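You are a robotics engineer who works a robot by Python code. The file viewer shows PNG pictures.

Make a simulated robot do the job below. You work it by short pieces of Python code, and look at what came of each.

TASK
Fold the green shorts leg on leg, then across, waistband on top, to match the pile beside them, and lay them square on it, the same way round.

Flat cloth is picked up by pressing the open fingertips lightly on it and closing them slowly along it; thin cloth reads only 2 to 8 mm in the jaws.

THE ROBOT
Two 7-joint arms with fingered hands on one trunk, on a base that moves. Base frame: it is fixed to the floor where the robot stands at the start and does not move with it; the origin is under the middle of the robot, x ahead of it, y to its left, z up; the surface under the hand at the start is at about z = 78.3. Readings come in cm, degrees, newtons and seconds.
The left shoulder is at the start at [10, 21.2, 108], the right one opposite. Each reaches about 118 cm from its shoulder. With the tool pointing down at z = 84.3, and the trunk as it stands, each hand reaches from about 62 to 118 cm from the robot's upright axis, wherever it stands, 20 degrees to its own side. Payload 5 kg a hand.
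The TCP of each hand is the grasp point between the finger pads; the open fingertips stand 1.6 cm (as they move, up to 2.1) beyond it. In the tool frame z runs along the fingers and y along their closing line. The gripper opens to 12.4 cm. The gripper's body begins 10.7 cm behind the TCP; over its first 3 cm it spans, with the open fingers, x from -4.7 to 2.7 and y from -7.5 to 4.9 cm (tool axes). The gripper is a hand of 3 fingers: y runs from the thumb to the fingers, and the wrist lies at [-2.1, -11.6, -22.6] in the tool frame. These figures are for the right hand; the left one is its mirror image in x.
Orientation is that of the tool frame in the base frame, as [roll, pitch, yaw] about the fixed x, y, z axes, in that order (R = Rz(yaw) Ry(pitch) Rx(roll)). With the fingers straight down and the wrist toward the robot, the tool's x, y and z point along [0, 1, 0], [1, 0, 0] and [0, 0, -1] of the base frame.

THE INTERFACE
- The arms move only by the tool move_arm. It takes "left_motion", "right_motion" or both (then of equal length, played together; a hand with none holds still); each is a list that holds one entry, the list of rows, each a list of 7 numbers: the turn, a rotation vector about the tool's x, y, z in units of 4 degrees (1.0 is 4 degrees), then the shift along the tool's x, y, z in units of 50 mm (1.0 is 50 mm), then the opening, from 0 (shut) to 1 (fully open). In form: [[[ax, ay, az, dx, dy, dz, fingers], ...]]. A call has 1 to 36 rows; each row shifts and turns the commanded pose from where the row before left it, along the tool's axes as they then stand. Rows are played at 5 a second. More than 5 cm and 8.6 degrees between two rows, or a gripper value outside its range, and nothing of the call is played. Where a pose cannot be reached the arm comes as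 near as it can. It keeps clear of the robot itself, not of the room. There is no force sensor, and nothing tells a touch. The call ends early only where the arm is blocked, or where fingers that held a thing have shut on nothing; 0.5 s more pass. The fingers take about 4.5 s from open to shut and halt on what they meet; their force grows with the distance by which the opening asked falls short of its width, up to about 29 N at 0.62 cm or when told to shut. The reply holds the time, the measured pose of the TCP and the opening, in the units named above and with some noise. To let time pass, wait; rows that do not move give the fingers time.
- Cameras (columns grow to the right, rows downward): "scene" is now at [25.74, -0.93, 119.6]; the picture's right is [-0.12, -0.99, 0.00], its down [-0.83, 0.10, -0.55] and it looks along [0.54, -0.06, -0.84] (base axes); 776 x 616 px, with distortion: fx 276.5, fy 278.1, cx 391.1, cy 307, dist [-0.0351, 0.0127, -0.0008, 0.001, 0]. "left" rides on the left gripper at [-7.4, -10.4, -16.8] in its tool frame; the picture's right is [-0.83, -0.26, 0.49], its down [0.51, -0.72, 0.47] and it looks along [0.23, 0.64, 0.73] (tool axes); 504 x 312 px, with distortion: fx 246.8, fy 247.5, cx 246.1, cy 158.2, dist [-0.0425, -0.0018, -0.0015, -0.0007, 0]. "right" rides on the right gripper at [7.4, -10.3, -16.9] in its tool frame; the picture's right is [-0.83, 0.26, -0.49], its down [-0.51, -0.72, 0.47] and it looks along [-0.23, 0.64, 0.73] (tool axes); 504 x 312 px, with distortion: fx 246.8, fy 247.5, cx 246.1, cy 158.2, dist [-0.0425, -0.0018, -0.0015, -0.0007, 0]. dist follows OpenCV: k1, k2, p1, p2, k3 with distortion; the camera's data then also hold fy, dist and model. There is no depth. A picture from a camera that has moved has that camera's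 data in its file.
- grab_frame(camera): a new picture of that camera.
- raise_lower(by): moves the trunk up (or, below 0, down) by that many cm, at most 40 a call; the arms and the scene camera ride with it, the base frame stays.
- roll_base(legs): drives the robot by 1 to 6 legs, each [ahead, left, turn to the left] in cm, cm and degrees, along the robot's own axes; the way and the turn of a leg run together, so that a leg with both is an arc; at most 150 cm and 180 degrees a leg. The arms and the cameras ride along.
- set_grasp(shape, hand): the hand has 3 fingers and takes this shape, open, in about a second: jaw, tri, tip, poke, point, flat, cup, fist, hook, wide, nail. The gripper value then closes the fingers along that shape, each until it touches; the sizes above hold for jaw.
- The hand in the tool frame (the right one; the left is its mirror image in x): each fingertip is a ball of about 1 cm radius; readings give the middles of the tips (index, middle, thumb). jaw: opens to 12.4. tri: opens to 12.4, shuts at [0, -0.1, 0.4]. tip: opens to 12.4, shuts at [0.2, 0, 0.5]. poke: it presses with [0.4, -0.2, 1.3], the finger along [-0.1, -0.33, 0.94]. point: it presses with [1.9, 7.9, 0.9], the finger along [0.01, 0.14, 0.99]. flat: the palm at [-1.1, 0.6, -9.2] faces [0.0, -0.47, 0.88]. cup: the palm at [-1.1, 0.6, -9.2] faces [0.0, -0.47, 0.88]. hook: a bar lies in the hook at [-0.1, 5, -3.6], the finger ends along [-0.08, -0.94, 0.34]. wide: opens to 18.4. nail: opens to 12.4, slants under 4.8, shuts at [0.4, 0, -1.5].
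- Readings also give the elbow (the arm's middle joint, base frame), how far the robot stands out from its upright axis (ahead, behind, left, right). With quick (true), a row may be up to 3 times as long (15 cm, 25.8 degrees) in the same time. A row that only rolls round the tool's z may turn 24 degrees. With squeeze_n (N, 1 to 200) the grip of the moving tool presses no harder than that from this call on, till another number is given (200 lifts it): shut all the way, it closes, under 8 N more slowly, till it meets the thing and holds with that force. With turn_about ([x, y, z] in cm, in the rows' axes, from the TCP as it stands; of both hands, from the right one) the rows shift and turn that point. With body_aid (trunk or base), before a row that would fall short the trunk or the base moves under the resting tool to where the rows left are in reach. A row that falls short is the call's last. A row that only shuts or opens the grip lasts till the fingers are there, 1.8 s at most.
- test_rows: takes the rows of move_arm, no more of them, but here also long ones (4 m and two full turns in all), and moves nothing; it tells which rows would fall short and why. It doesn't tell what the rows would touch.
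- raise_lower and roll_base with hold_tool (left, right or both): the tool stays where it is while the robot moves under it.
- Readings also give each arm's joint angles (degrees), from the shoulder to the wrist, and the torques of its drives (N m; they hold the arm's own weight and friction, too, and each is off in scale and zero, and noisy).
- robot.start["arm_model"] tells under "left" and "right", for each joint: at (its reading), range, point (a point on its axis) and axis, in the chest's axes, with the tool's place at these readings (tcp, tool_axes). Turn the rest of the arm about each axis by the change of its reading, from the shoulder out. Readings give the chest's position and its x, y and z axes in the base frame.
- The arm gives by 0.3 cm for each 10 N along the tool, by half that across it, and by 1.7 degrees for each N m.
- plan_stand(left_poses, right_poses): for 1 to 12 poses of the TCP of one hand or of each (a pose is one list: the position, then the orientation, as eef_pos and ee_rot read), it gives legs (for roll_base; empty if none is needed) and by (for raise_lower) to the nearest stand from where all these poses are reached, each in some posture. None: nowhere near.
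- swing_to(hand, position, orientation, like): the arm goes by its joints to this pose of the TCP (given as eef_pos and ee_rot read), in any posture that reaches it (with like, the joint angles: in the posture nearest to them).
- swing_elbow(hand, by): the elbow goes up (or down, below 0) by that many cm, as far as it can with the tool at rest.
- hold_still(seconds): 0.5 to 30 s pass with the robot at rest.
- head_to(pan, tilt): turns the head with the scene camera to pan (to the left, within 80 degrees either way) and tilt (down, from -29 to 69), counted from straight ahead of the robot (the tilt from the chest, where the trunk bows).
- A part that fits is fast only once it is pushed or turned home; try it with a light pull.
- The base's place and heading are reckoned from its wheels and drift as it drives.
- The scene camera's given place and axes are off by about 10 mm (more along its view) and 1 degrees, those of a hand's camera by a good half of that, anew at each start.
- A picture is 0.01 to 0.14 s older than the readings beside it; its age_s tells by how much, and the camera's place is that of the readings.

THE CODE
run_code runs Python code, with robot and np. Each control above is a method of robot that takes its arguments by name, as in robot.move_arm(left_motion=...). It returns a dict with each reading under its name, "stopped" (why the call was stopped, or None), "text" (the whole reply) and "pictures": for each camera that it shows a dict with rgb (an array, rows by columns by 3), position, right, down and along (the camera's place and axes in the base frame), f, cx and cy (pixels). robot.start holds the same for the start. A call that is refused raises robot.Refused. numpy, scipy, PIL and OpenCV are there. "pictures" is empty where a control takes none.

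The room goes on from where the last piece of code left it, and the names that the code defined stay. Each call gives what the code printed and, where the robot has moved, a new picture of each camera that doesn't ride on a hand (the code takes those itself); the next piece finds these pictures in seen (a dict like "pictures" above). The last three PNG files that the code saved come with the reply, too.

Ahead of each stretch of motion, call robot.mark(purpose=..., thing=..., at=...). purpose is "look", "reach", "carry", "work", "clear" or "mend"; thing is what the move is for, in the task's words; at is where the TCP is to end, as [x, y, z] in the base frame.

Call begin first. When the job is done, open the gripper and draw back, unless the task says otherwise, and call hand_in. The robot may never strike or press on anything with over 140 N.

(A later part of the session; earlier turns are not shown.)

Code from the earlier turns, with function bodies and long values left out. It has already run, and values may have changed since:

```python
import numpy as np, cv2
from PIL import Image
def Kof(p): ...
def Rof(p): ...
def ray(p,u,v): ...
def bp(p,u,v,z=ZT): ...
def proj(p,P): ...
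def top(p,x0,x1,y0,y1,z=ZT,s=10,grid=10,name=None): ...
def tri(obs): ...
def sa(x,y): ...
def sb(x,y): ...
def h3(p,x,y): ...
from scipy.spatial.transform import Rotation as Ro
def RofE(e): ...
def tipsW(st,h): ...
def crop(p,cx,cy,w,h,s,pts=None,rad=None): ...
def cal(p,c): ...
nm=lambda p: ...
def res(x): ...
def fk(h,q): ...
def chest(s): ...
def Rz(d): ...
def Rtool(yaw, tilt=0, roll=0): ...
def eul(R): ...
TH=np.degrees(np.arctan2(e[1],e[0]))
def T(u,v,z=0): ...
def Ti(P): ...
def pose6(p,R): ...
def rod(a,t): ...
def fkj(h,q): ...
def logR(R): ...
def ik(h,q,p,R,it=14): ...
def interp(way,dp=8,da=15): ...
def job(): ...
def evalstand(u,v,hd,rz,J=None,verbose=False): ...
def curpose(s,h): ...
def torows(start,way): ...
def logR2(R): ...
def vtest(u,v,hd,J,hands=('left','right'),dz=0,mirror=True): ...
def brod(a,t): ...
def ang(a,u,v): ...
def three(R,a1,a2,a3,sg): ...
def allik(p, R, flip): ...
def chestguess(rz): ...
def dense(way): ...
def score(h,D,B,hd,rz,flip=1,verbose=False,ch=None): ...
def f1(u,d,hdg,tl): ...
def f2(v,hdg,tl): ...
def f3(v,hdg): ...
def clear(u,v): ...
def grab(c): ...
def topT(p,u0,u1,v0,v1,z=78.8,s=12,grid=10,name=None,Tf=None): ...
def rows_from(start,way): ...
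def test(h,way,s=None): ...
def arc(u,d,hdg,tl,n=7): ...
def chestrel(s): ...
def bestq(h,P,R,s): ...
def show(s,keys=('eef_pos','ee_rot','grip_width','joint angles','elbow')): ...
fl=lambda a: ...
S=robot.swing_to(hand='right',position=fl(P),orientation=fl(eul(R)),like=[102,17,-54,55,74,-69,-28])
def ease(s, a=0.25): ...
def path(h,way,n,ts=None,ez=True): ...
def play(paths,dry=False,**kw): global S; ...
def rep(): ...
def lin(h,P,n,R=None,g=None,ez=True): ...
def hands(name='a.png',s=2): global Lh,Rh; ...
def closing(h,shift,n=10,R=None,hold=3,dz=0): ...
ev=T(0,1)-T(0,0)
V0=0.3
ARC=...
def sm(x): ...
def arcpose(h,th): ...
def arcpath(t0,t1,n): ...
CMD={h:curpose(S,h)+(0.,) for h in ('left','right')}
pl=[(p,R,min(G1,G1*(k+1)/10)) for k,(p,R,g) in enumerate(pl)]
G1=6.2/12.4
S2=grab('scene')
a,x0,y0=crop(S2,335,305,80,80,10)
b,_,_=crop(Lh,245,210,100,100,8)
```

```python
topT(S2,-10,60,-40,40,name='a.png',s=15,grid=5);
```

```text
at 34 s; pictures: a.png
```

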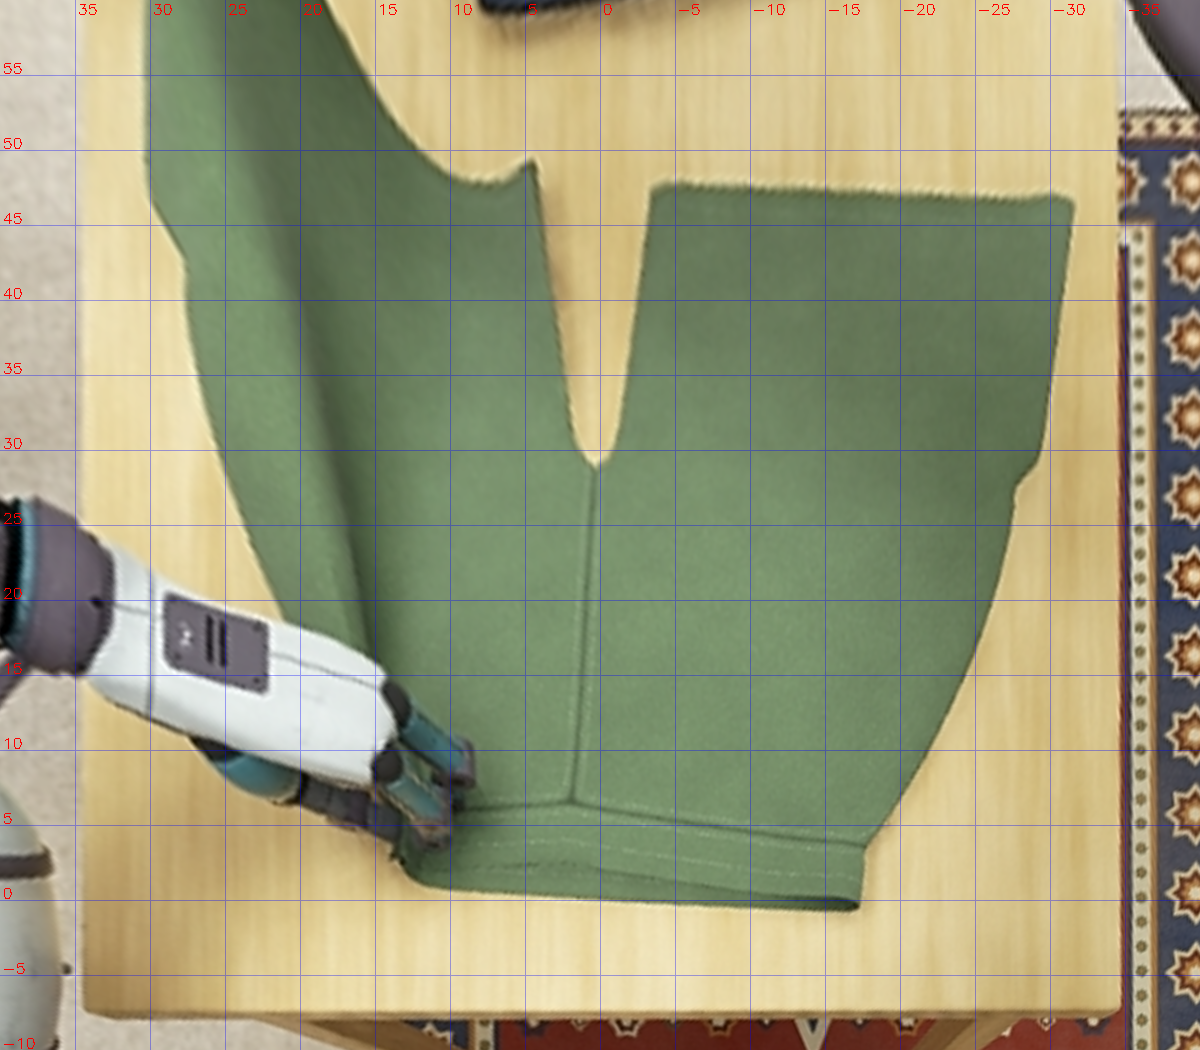

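```python
def mkT(o,dth):
    def Tf(u,v,z=0): return np.array([o[0],o[1],0])+Rz(TH+dth)@np.array([u,v,z])
    Tf.th=TH+dth;Tf.o=o
    Tf.inv=lambda P:Rz(-TH-dth)@(np.array([P[0]-o[0],P[1]-o[1],P[2]]))
    return Tf
T2=mkT(T(0.5,2.25),-3.0)
ARC={'left':dict(u=3.2,L=10.3,z=80.4,ze=82.4,tl=-50,t0=0.3,hd=-90),'right':dict(u=44.3,L=25.4,z=79.5,ze=81.0,tl=40,t0=-2.5,hd=90)}
def arcpose(h,th,Tf):
    a=ARC[h];t=np.radians(th);k=1-.08*max(np.sin(t),0)**.7-.06*np.sin(2*t)**2
    f=sm((th-45)/125)
    return Tf(a['u'],a['L']*k*np.cos(t),a['z']+(a['ze']-a['z'])*sm((th-90)/90)+a['L']*k*np.sin(t)),Rtool(Tf.th+a['hd'],a['t0']*(1-f)+a['tl']*f),0.
def arcfrom(h,ths,th0,Tf,blend=.5):
    p0,R0_,_=arcpose(h,th0,Tf);dp=CMD[h][0]-p0;dr=logR2(CMD[h][1]@R0_.T);W=[]
    for k,th in enumerate(ths):
        p,R,g=arcpose(h,th,Tf);b=1-sm((k+1)/len(ths)/blend)
        W.append((p+dp*b,Ro.from_rotvec(dr*b).as_matrix()@R,g))
    return W
n=26;s=ease(np.arange(1,n+1)/n,.2)
thL=135*s;thR=np.interp(thL,[0,40,70,100,135],[45,55,73,100,135])
P_=dict(left=arcfrom('left',thL,0,T2),right=arcfrom('right',thR,45,T2))
play(P_,dry=True)
robot.mark(purpose='work',thing='green shorts, fold leg on leg',at=fl(T2(44.3,-25.4,81)))
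play(P_)
hands()
S2=grab('scene');a,_,_=crop(S2,470,280,320,300,4);Image.fromarray(a).save('b.png')
```

```text
left 26 max step cm 1.13 deg 3.91
right 26 max step cm 2.60 deg 3.30
every row is in reach
t 40.0 stopped None
left T [ 3.42 -4.29] z 87.78 err [ 0.05 -0.02 -0.01] [-0.2   0.22 -0.14] w 0.38 tips [[-0.85, 1.22, 0.4], [1.43, 1.06, 0.37], [-0.17, -1.12, 0.28]] 
    q [109.1, 14.0, -88.0, 123.5, 78.9, -98.5, -19.4] tq [34.34, -2.66, 16.03, 1.83, 0.24, -0.25, 0.13] el [55.69, 38.21, 108.81]
right T [ 43.89 -15.87] z 96.03 err [-0.05 -0.06  0.02] [-0.18  0.44 -0.24] w 0.48 tips [[0.76, 1.44, 0.49], [-1.57, 0.73, 0.18], [0.18, -0.29, 0.05]] 
    q [47.9, 67.0, -8.9, 99.6, 118.5, -51.2, -52.2] tq [18.93, 40.38, 11.53, 7.46, 2.1, 1.75, 0.17] el [34.99, -61.0, 101.1]
at 40 s; pictures: scene, a.png, b.png
```

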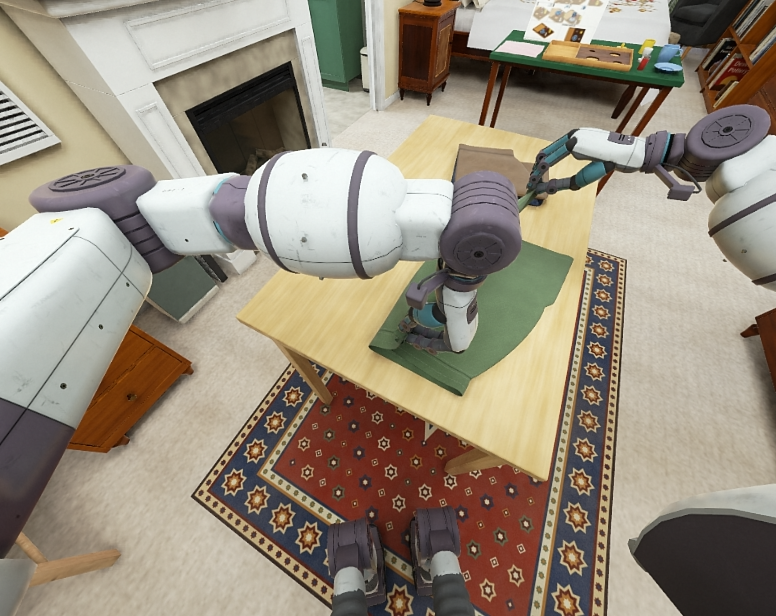

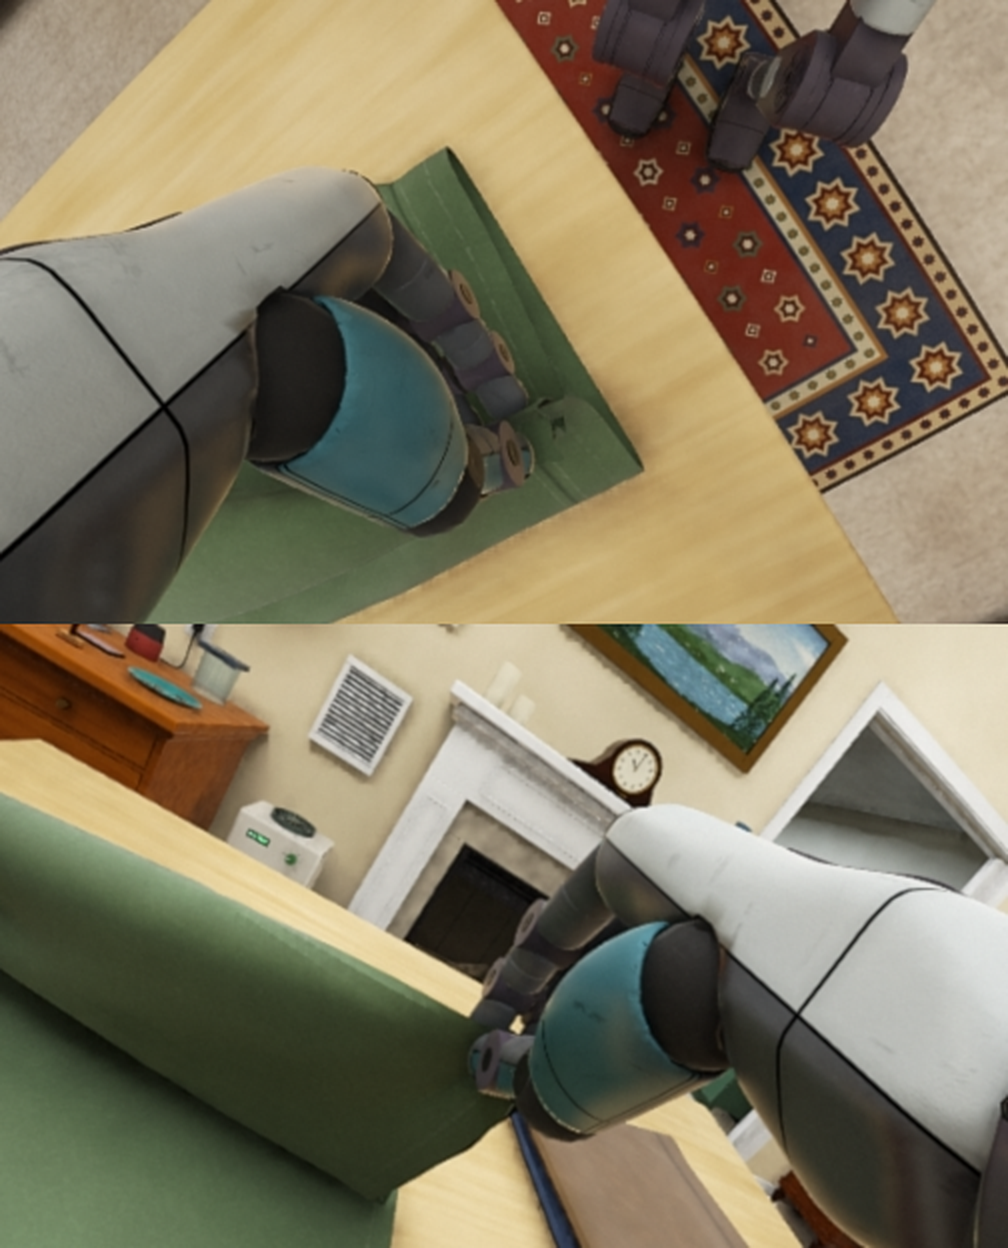

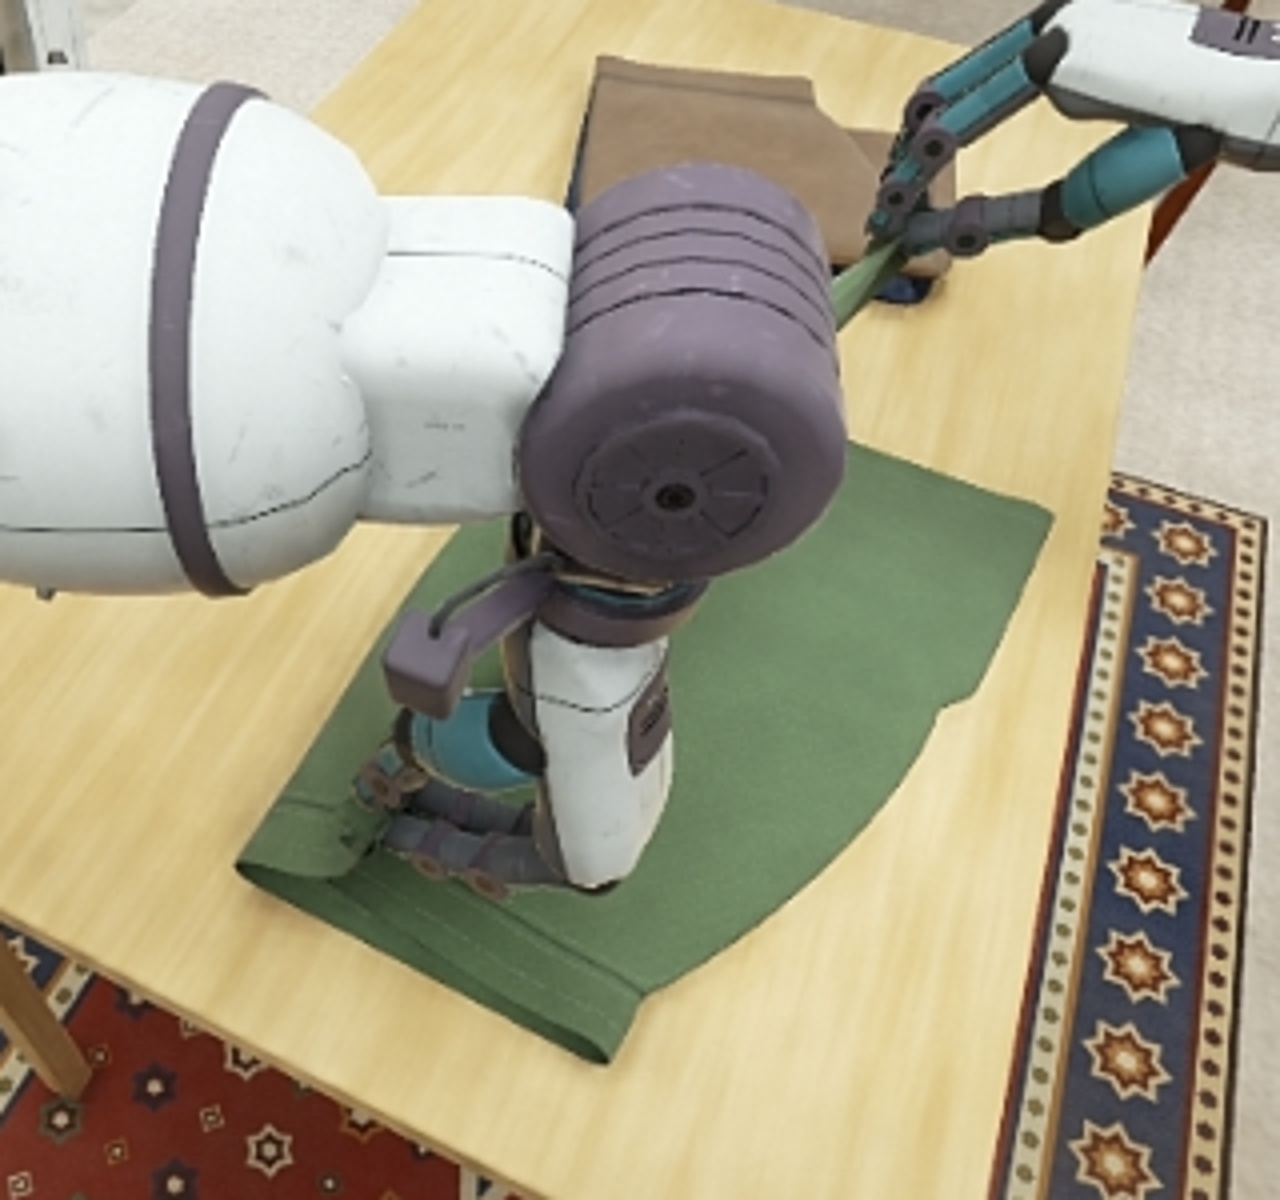

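```python
a=topT(S2,-10,55,-38,15,s=14,grid=5,Tf=T2);b=topT(Lh,-10,55,-38,15,s=14,grid=5,Tf=T2);Image.fromarray(np.hstack([a,b])).save('a.png')
b,_,_=crop(Lh,270,210,130,130,8);Image.fromarray(b).save('b.png')
topT(Rh,10,55,-25,15,s=20,grid=5,Tf=T2,name='c.png');
```

```text
at 40 s; pictures: a.png, b.png, c.png
```

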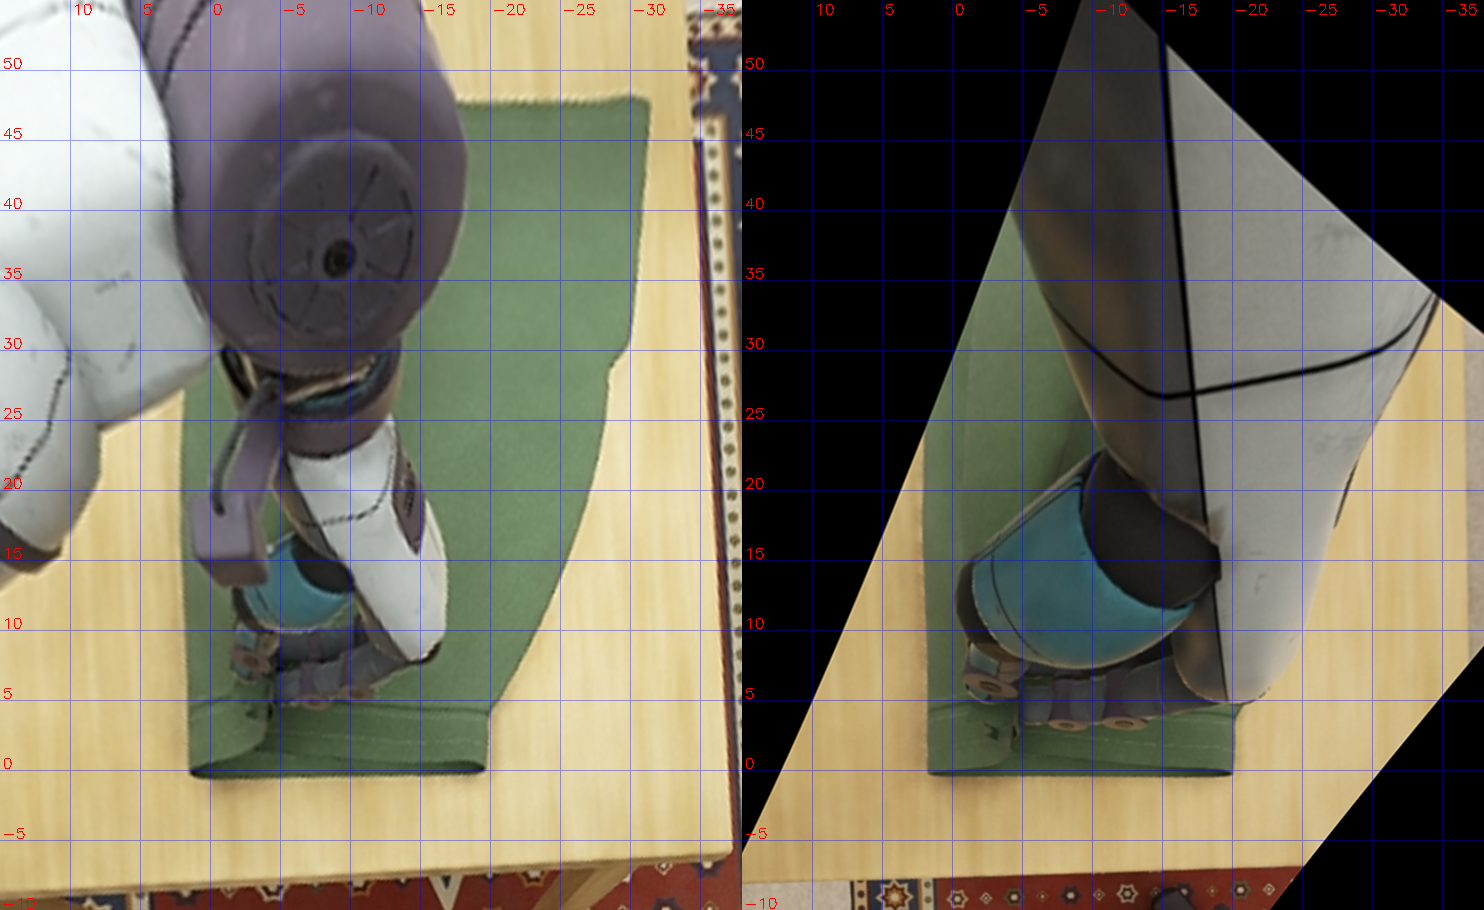

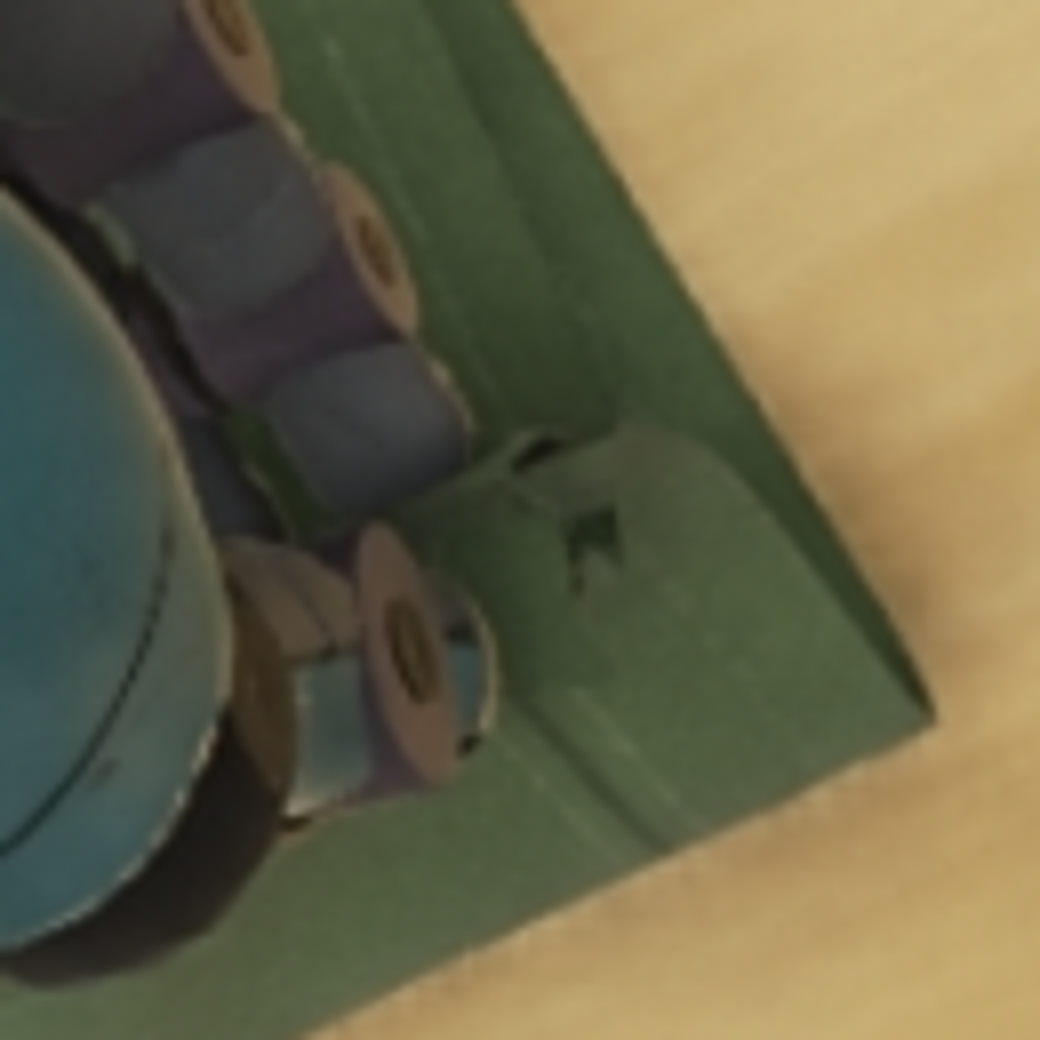

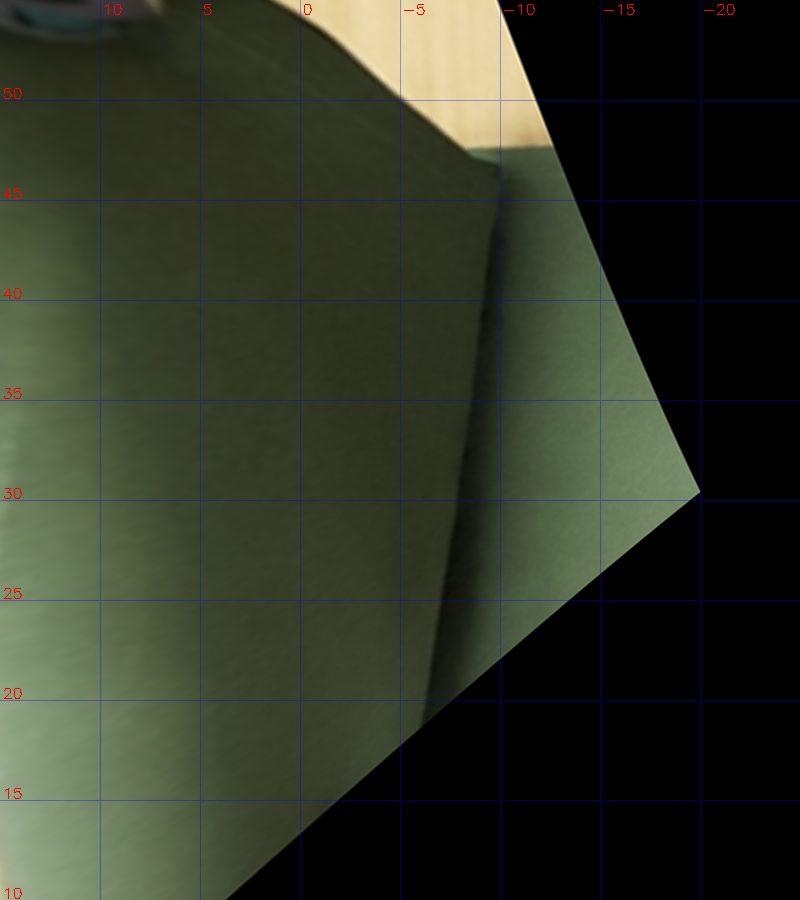

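```python
RLe=Rtool(T2.th-90,-50);RRe=Rtool(T2.th+90,40)
pl=path('left',[(T2(3.2,-9.6,85.6),Rtool(T2.th-90,-47),0),(T2(3.1,-11.8,83.2),RLe,0)],12)
pr=path('right',[(T2(44.3,-21.6,89.5),Rtool(T2.th+90,38),0),(T2(44.3,-25.6,82.6),RRe,0)],12)
play(dict(left=pl,right=pr),dry=True)
play(dict(left=pl,right=pr))
hands()
S2=grab('scene')
a=topT(S2,-10,55,-38,15,s=14,grid=5,Tf=T2);b=topT(Lh,-10,55,-38,15,s=14,grid=5,Tf=T2);Image.fromarray(np.hstack([a,b])).save('b.png')
a,_,_=crop(S2,470,300,260,240,5);Image.fromarray(a).save('c.png')
```

```text
left 12 max step cm 0.88 deg 1.47
right 12 max step cm 1.96 deg 1.36
every row is in reach
t 43.0 stopped None
left T [ 3.08 -9.7 ] z 83.21 err [ 0.09 -0.05  0.01] [-0.09  0.05 -0.14] w 0.36 tips [[-0.75, 1.15, 0.33], [1.43, 1.06, 0.37], [-0.11, -1.03, 0.28]] 
    q [111.1, 2.3, -98.5, 119.3, 74.7, -99.9, -10.2] tq [32.54, -3.73, 16.18, 2.96, 0.26, -0.61, 0.24] el [58.1, 28.81, 109.61]
right T [ 43.33 -25.63] z 82.66 err [-0.06  0.03  0.06] [-0.04  0.14 -0.14] w 0.48 tips [[0.76, 1.44, 0.49], [-1.57, 0.73, 0.18], [0.18, -0.29, 0.05]] 
    q [25.6, 56.8, 9.1, 90.9, 129.7, -57.9, -78.2] tq [14.39, 43.5, 10.11, 11.48, 2.4, 0.92, -0.02] el [26.6, -58.91, 92.4]
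at 43 s; pictures: scene, a.png, b.png, c.png
```

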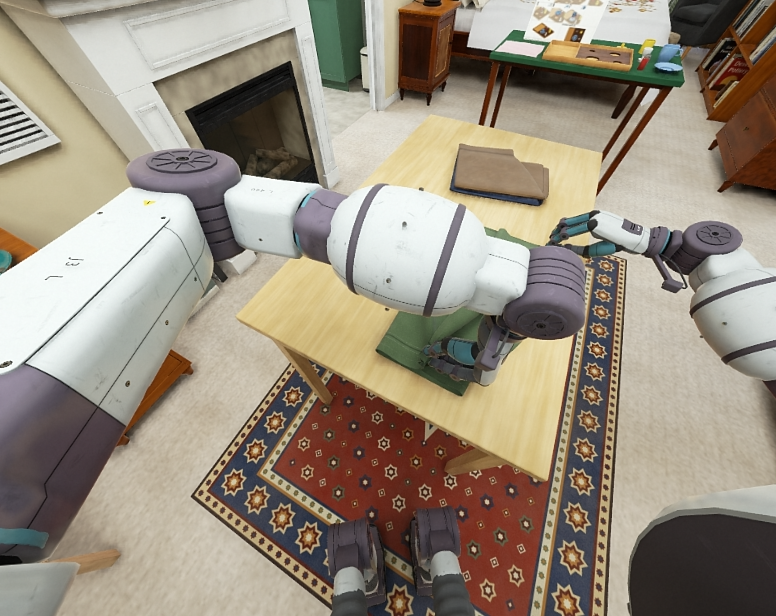

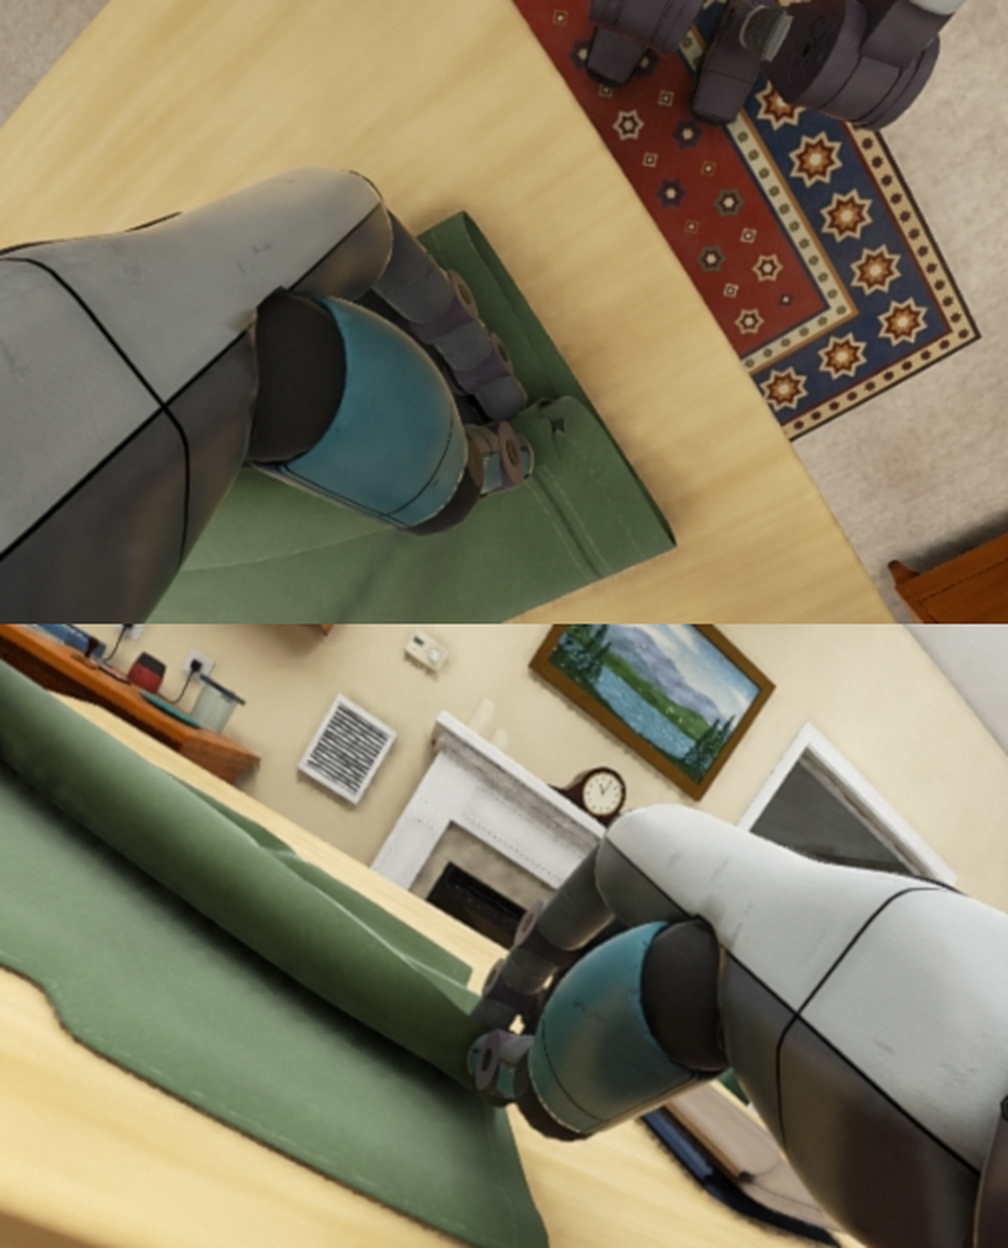

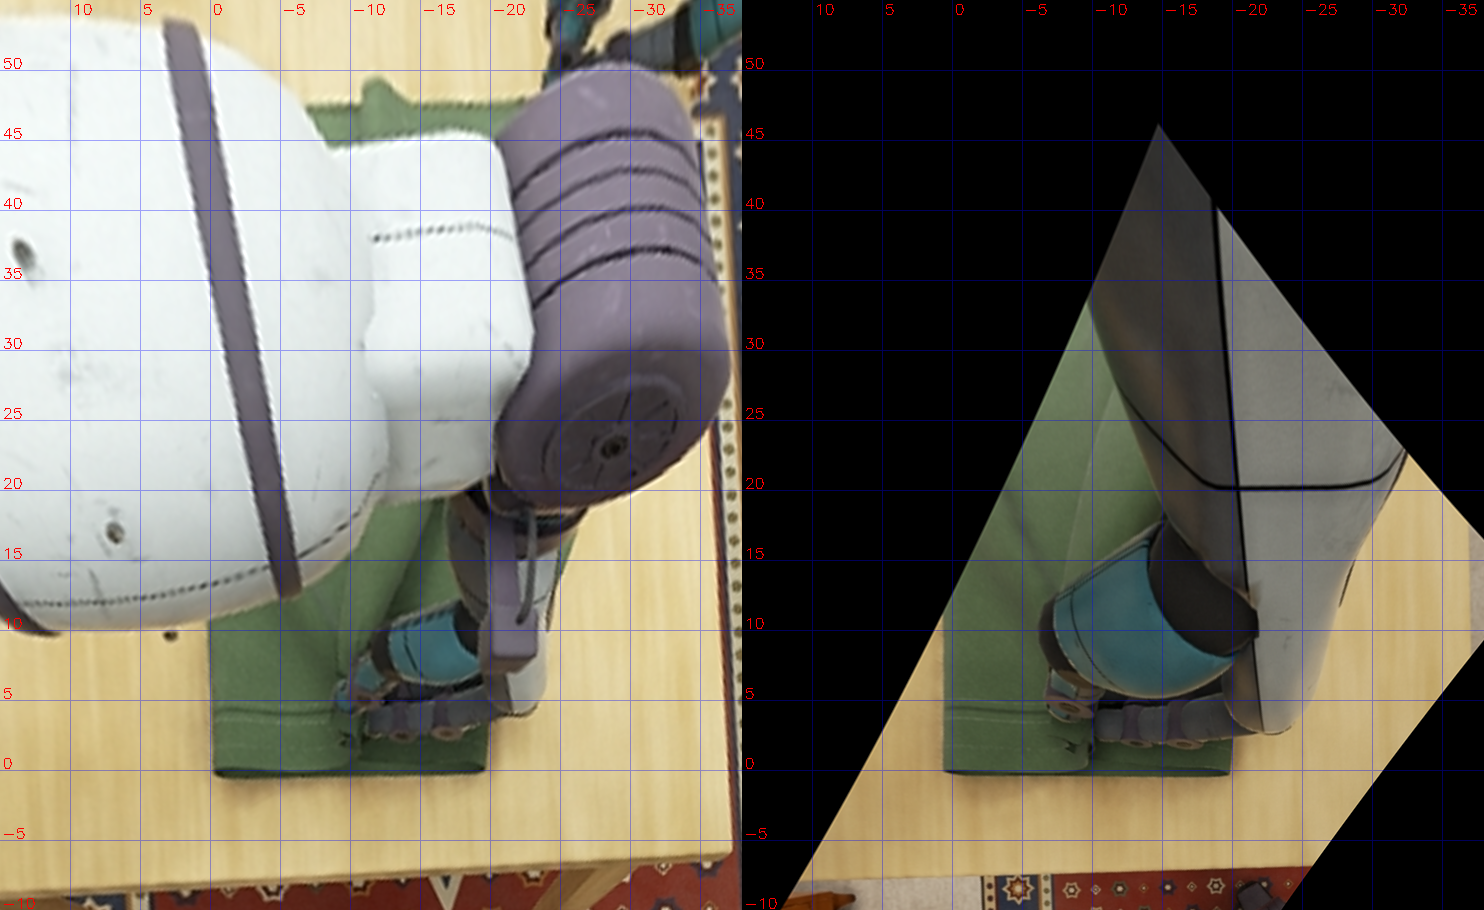

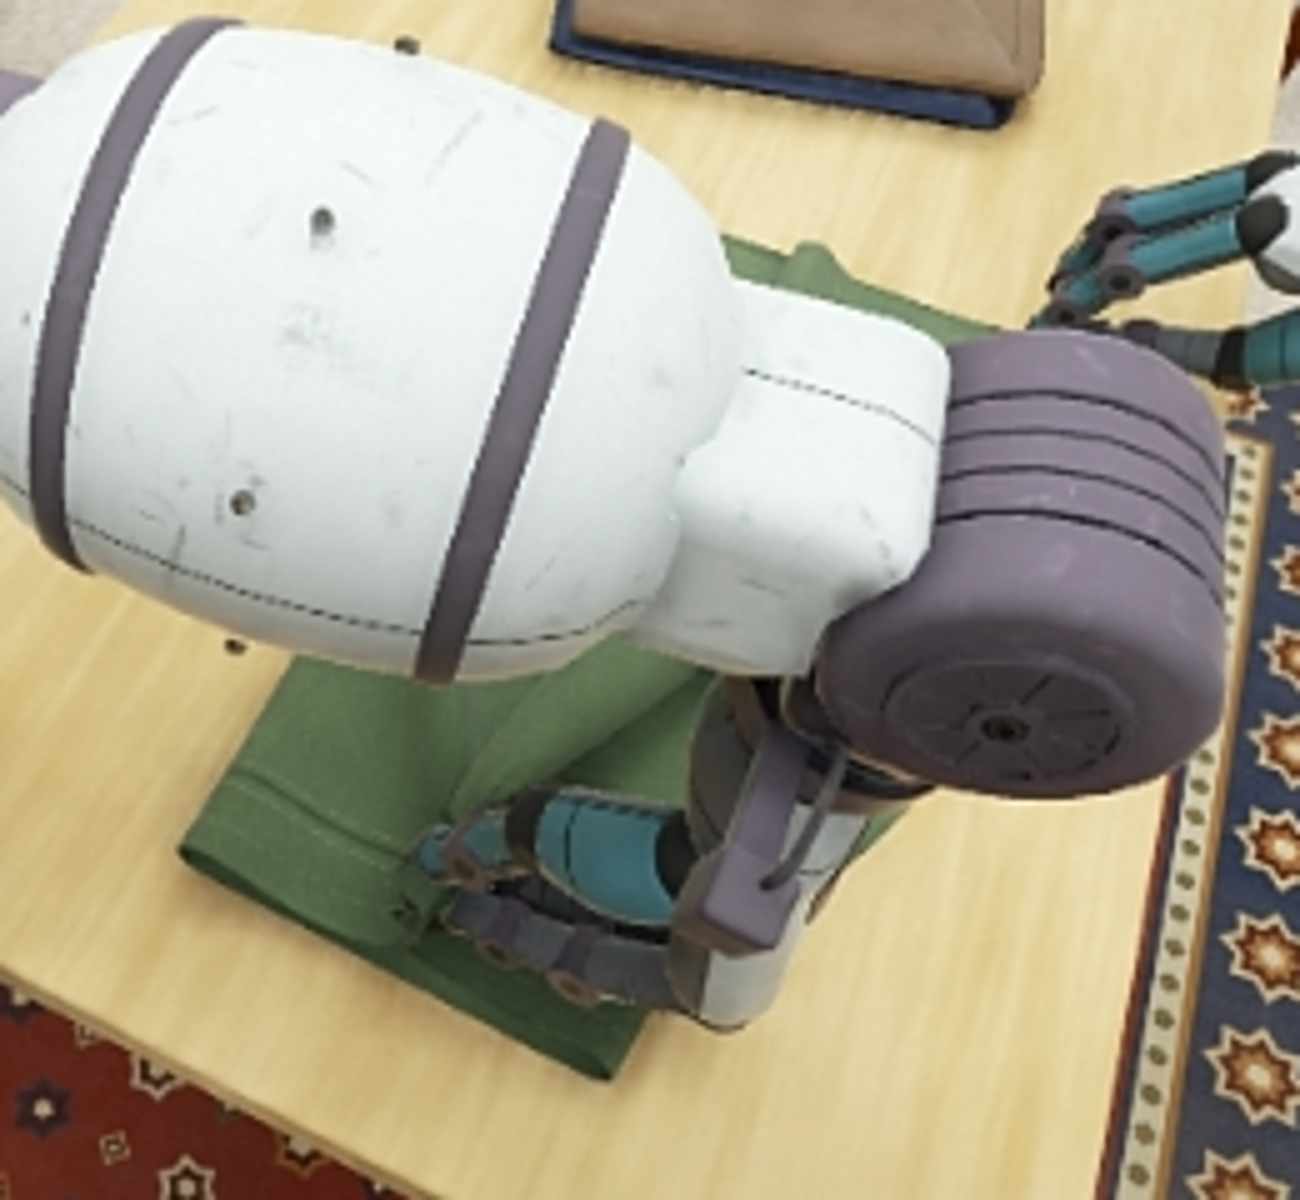

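```python
robot.mark(purpose='mend',thing='green shorts, tucked-under inner edge of the top leg',at=fl(T2(41.5,0,106)))
pl=path('left',[(T2(3.2,-8.5,87.8),Rtool(T2.th-90,-38),0),(T2(3.3,-3,91.0),Rtool(T2.th-90,-22),0)],18,ts=[0,.55,1])
pr=path('right',[(T2(43.3,-16,98),Rtool(T2.th+90,30),0),(T2(41.5,0,106),Rtool(T2.th+90,15),0)],18,ts=[0,.55,1])
play(dict(left=pl,right=pr),dry=True)
play(dict(left=pl,right=pr))
hands()
S2=grab('scene')
a,_,_=crop(S2,450,260,300,300,4);Image.fromarray(a).save('b.png')
```

```text
left 18 max step cm 1.08 deg 2.63
right 18 max step cm 3.07 deg 2.47
every row is in reach
t 47.9 stopped None
left T [ 3.65 -0.89] z 91.03 err [0.02 0.02 0.03] [ 0.   -0.    0.06] w 0.34 tips [[-0.76, 1.38, 0.48], [1.43, 1.06, 0.37], [-0.1, -1.01, 0.3]] 
    q [108.3, 26.2, -80.2, 123.9, 90.6, -87.0, -31.3] tq [36.55, -1.76, 16.48, 0.99, 0.53, 0.36, 0.25] el [51.19, 47.49, 109.31]
right T [41.91  0.09] z 106.04 err [-0.03  0.02  0.04] [ 0.14  0.04 -0.04] w 0.48 tips [[0.76, 1.44, 0.49], [-1.57, 0.73, 0.18], [0.18, -0.29, 0.05]] 
    q [87.7, 52.7, -34.0, 97.9, 89.9, -70.2, -19.6] tq [28.25, 15.58, 10.31, 6.62, 1.26, 2.22, -0.07] el [51.7, -51.01, 104.1]
at 49 s; pictures: scene, a.png, b.png
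```

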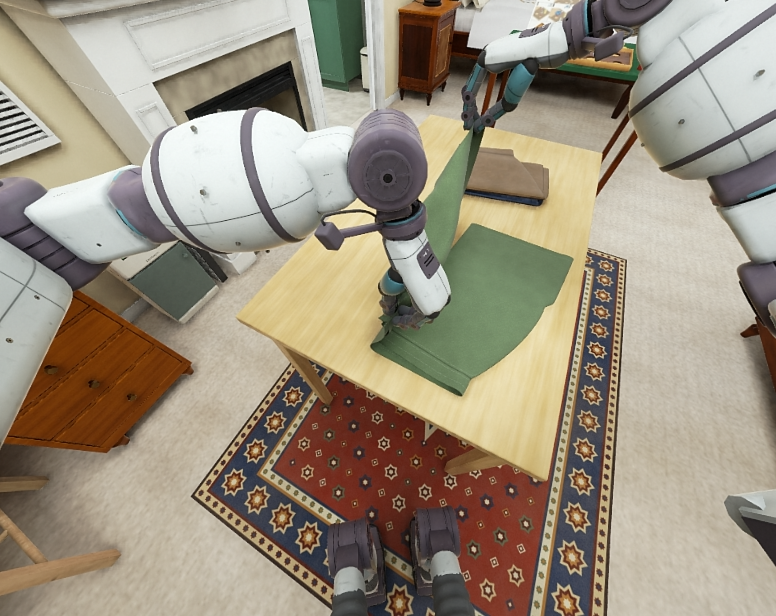

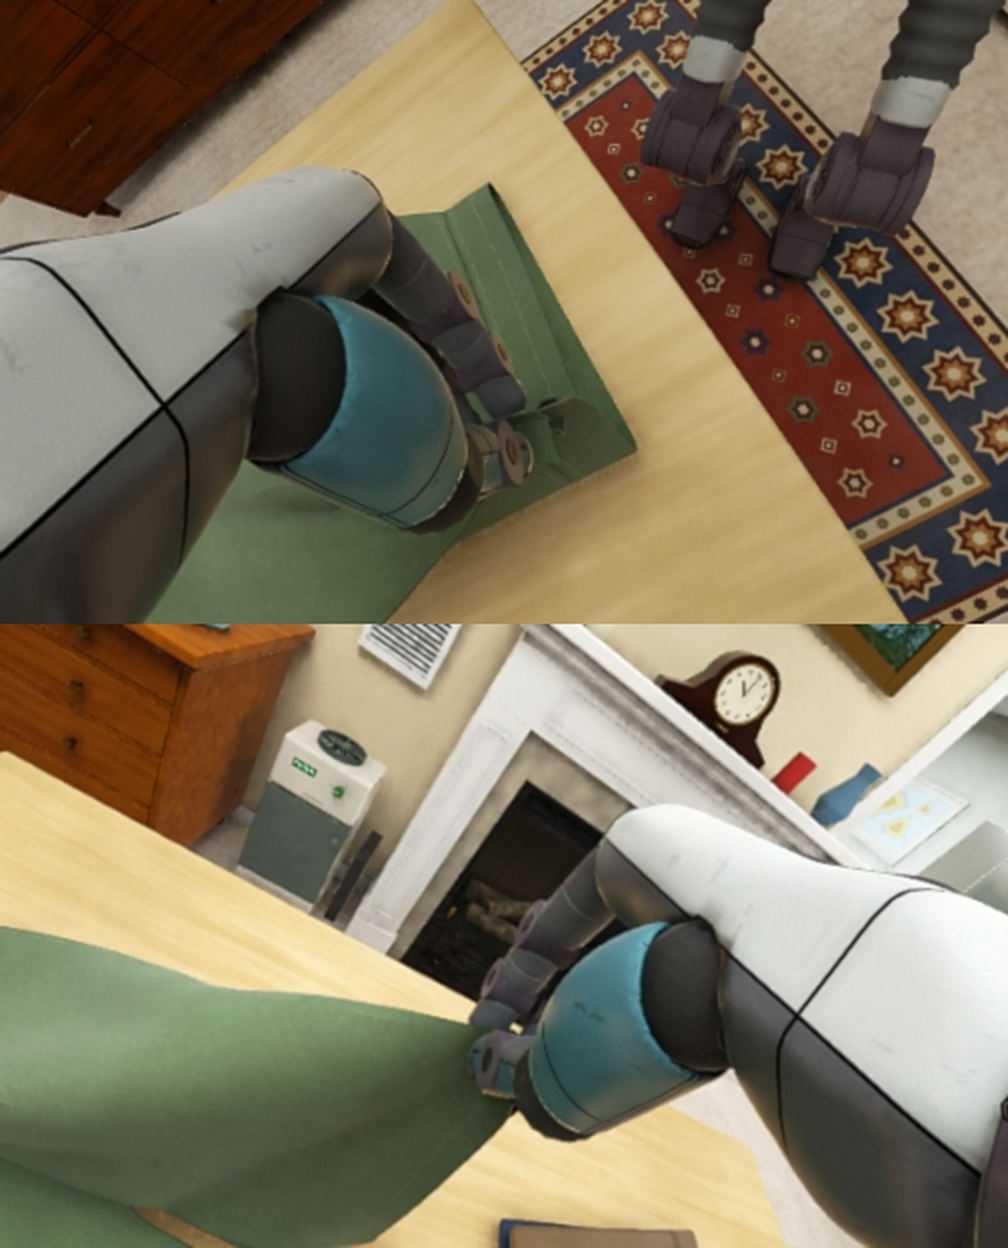

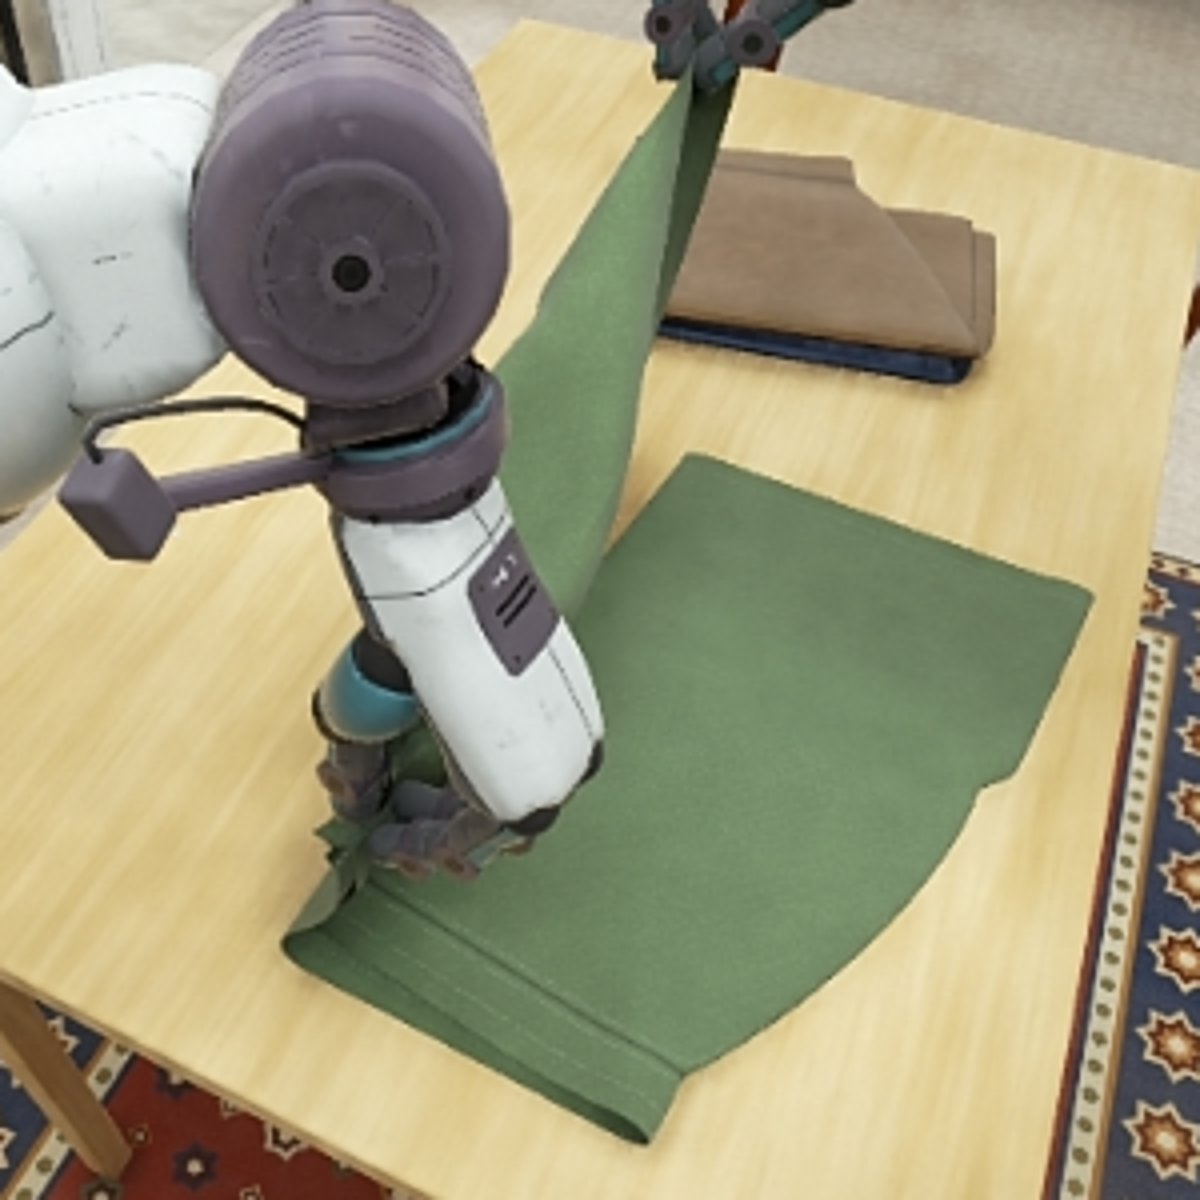

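```python
d=ray(Rh,186,308);o=Rh['position'];pin=curpose(S,'right')[0];cr=T2(28.6,0,79)
for t in range(28,50,2):
    X=o+d*t;print(t,T2.inv(X),'pinch %.1f crotch %.1f'%(np.linalg.norm(X-pin),np.linalg.norm(X-cr)),(proj(S2,X)[0]-[300,110])*4)
print('crotch seen',T2.inv(bp(Rh,67,292,78.8)))
```

```text
28 [41.69 -4.54 95.24] pinch 11.7 crotch 21.3 [741.19 283.75]
30 [42.25 -3.82 93.46] pinch 13.2 crotch 20.2 [724.31 303.28]
32 [42.8  -3.1  91.68] pinch 14.8 crotch 19.3 [708.41 321.7 ]
34 [43.35 -2.38 89.9 ] pinch 16.4 crotch 18.5 [693.39 339.09]
36 [43.91 -1.65 88.12] pinch 18.2 crotch 17.9 [679.18 355.54]
38 [44.46 -0.93 86.33] pinch 20.0 crotch 17.5 [665.72 371.12]
40 [45.01 -0.21 84.55] pinch 21.8 crotch 17.3 [652.96 385.9 ]
42 [45.56  0.51 82.77] pinch 23.6 crotch 17.4 [640.84 399.94]
44 [46.12  1.23 80.99] pinch 25.5 crotch 17.7 [629.31 413.29]
46 [46.67  1.95 79.21] pinch 27.4 crotch 18.2 [618.33 426.01]
48 [47.22  2.67 77.43] pinch 29.3 crotch 18.9 [607.87 438.13]
crotch seen [30.28 -2.02 78.8 ]
at 49 s; pictures: none, as the robot has not moved
```

```python
RLt=lambda t:Rtool(T2.th-90,t);RRt=lambda t:Rtool(T2.th+90,t)
ts=[0,.15,.31,.54,.78,1]
pl=path('left',[(T2(3.3,-2.5,90.8),RLt(-22),0),(T2(3.3,-3.8,90.2),RLt(-24),0),(T2(3.2,-7,88.3),RLt(-28),0),(T2(3.2,-10,85.7),RLt(-33),0),(T2(3.1,-12.3,82.8),RLt(-36),0)],30,ts=ts)
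pr=path('right',[(T2(42.8,3,102.6),RRt(15),0),(T2(43.8,-1.5,100.0),RRt(20),0),(T2(44.3,-9.5,96.0),RRt(28),0),(T2(44.3,-18.5,89.8),RRt(36),0),(T2(44.3,-25.4,82.4),RRt(40),0)],30,ts=ts)
play(dict(left=pl,right=pr),dry=True)
robot.mark(purpose='work',thing='green shorts, lay the left leg on the right one',at=fl(T2(44.3,-25.4,82.4)))
play(dict(left=pl,right=pr))
hands()
S2=grab('scene')
a=topT(S2,-10,55,-38,15,s=14,grid=5,Tf=T2);b=topT(Lh,-10,55,-38,15,s=14,grid=5,Tf=T2);Image.fromarray(np.hstack([a,b])).save('b.png')
```

```text
left 30 max step cm 0.79 deg 0.93
right 30 max step cm 2.08 deg 1.55
every row is in reach
t 54.7 stopped None
left T [  3.02 -10.2 ] z 82.82 err [ 0.06 -0.04  0.02] [-0.18 -0.13  0.06] w 0.34 tips [[-0.87, 1.19, 0.5], [1.43, 1.06, 0.37], [-0.11, -1.06, 0.31]] 
    q [107.2, 9.5, -93.2, 121.8, 75.7, -91.5, -15.6] tq [33.65, -3.44, 16.3, 3.19, 0.31, -0.04, 0.22] el [56.31, 34.5, 106.8]
right T [ 43.29 -25.44] z 82.59 err [-0.11  0.05  0.19] [ 0.   -0.   -0.24] w 0.48 tips [[0.76, 1.44, 0.49], [-1.57, 0.73, 0.18], [0.18, -0.29, 0.05]] 
    q [25.4, 57.4, 8.3, 91.0, 130.7, -57.0, -79.0] tq [15.08, 42.71, 10.17, 11.19, 2.55, 0.78, -0.01] el [26.59, -59.21, 92.91]
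at 55 s; pictures: scene, a.png, b.png
```

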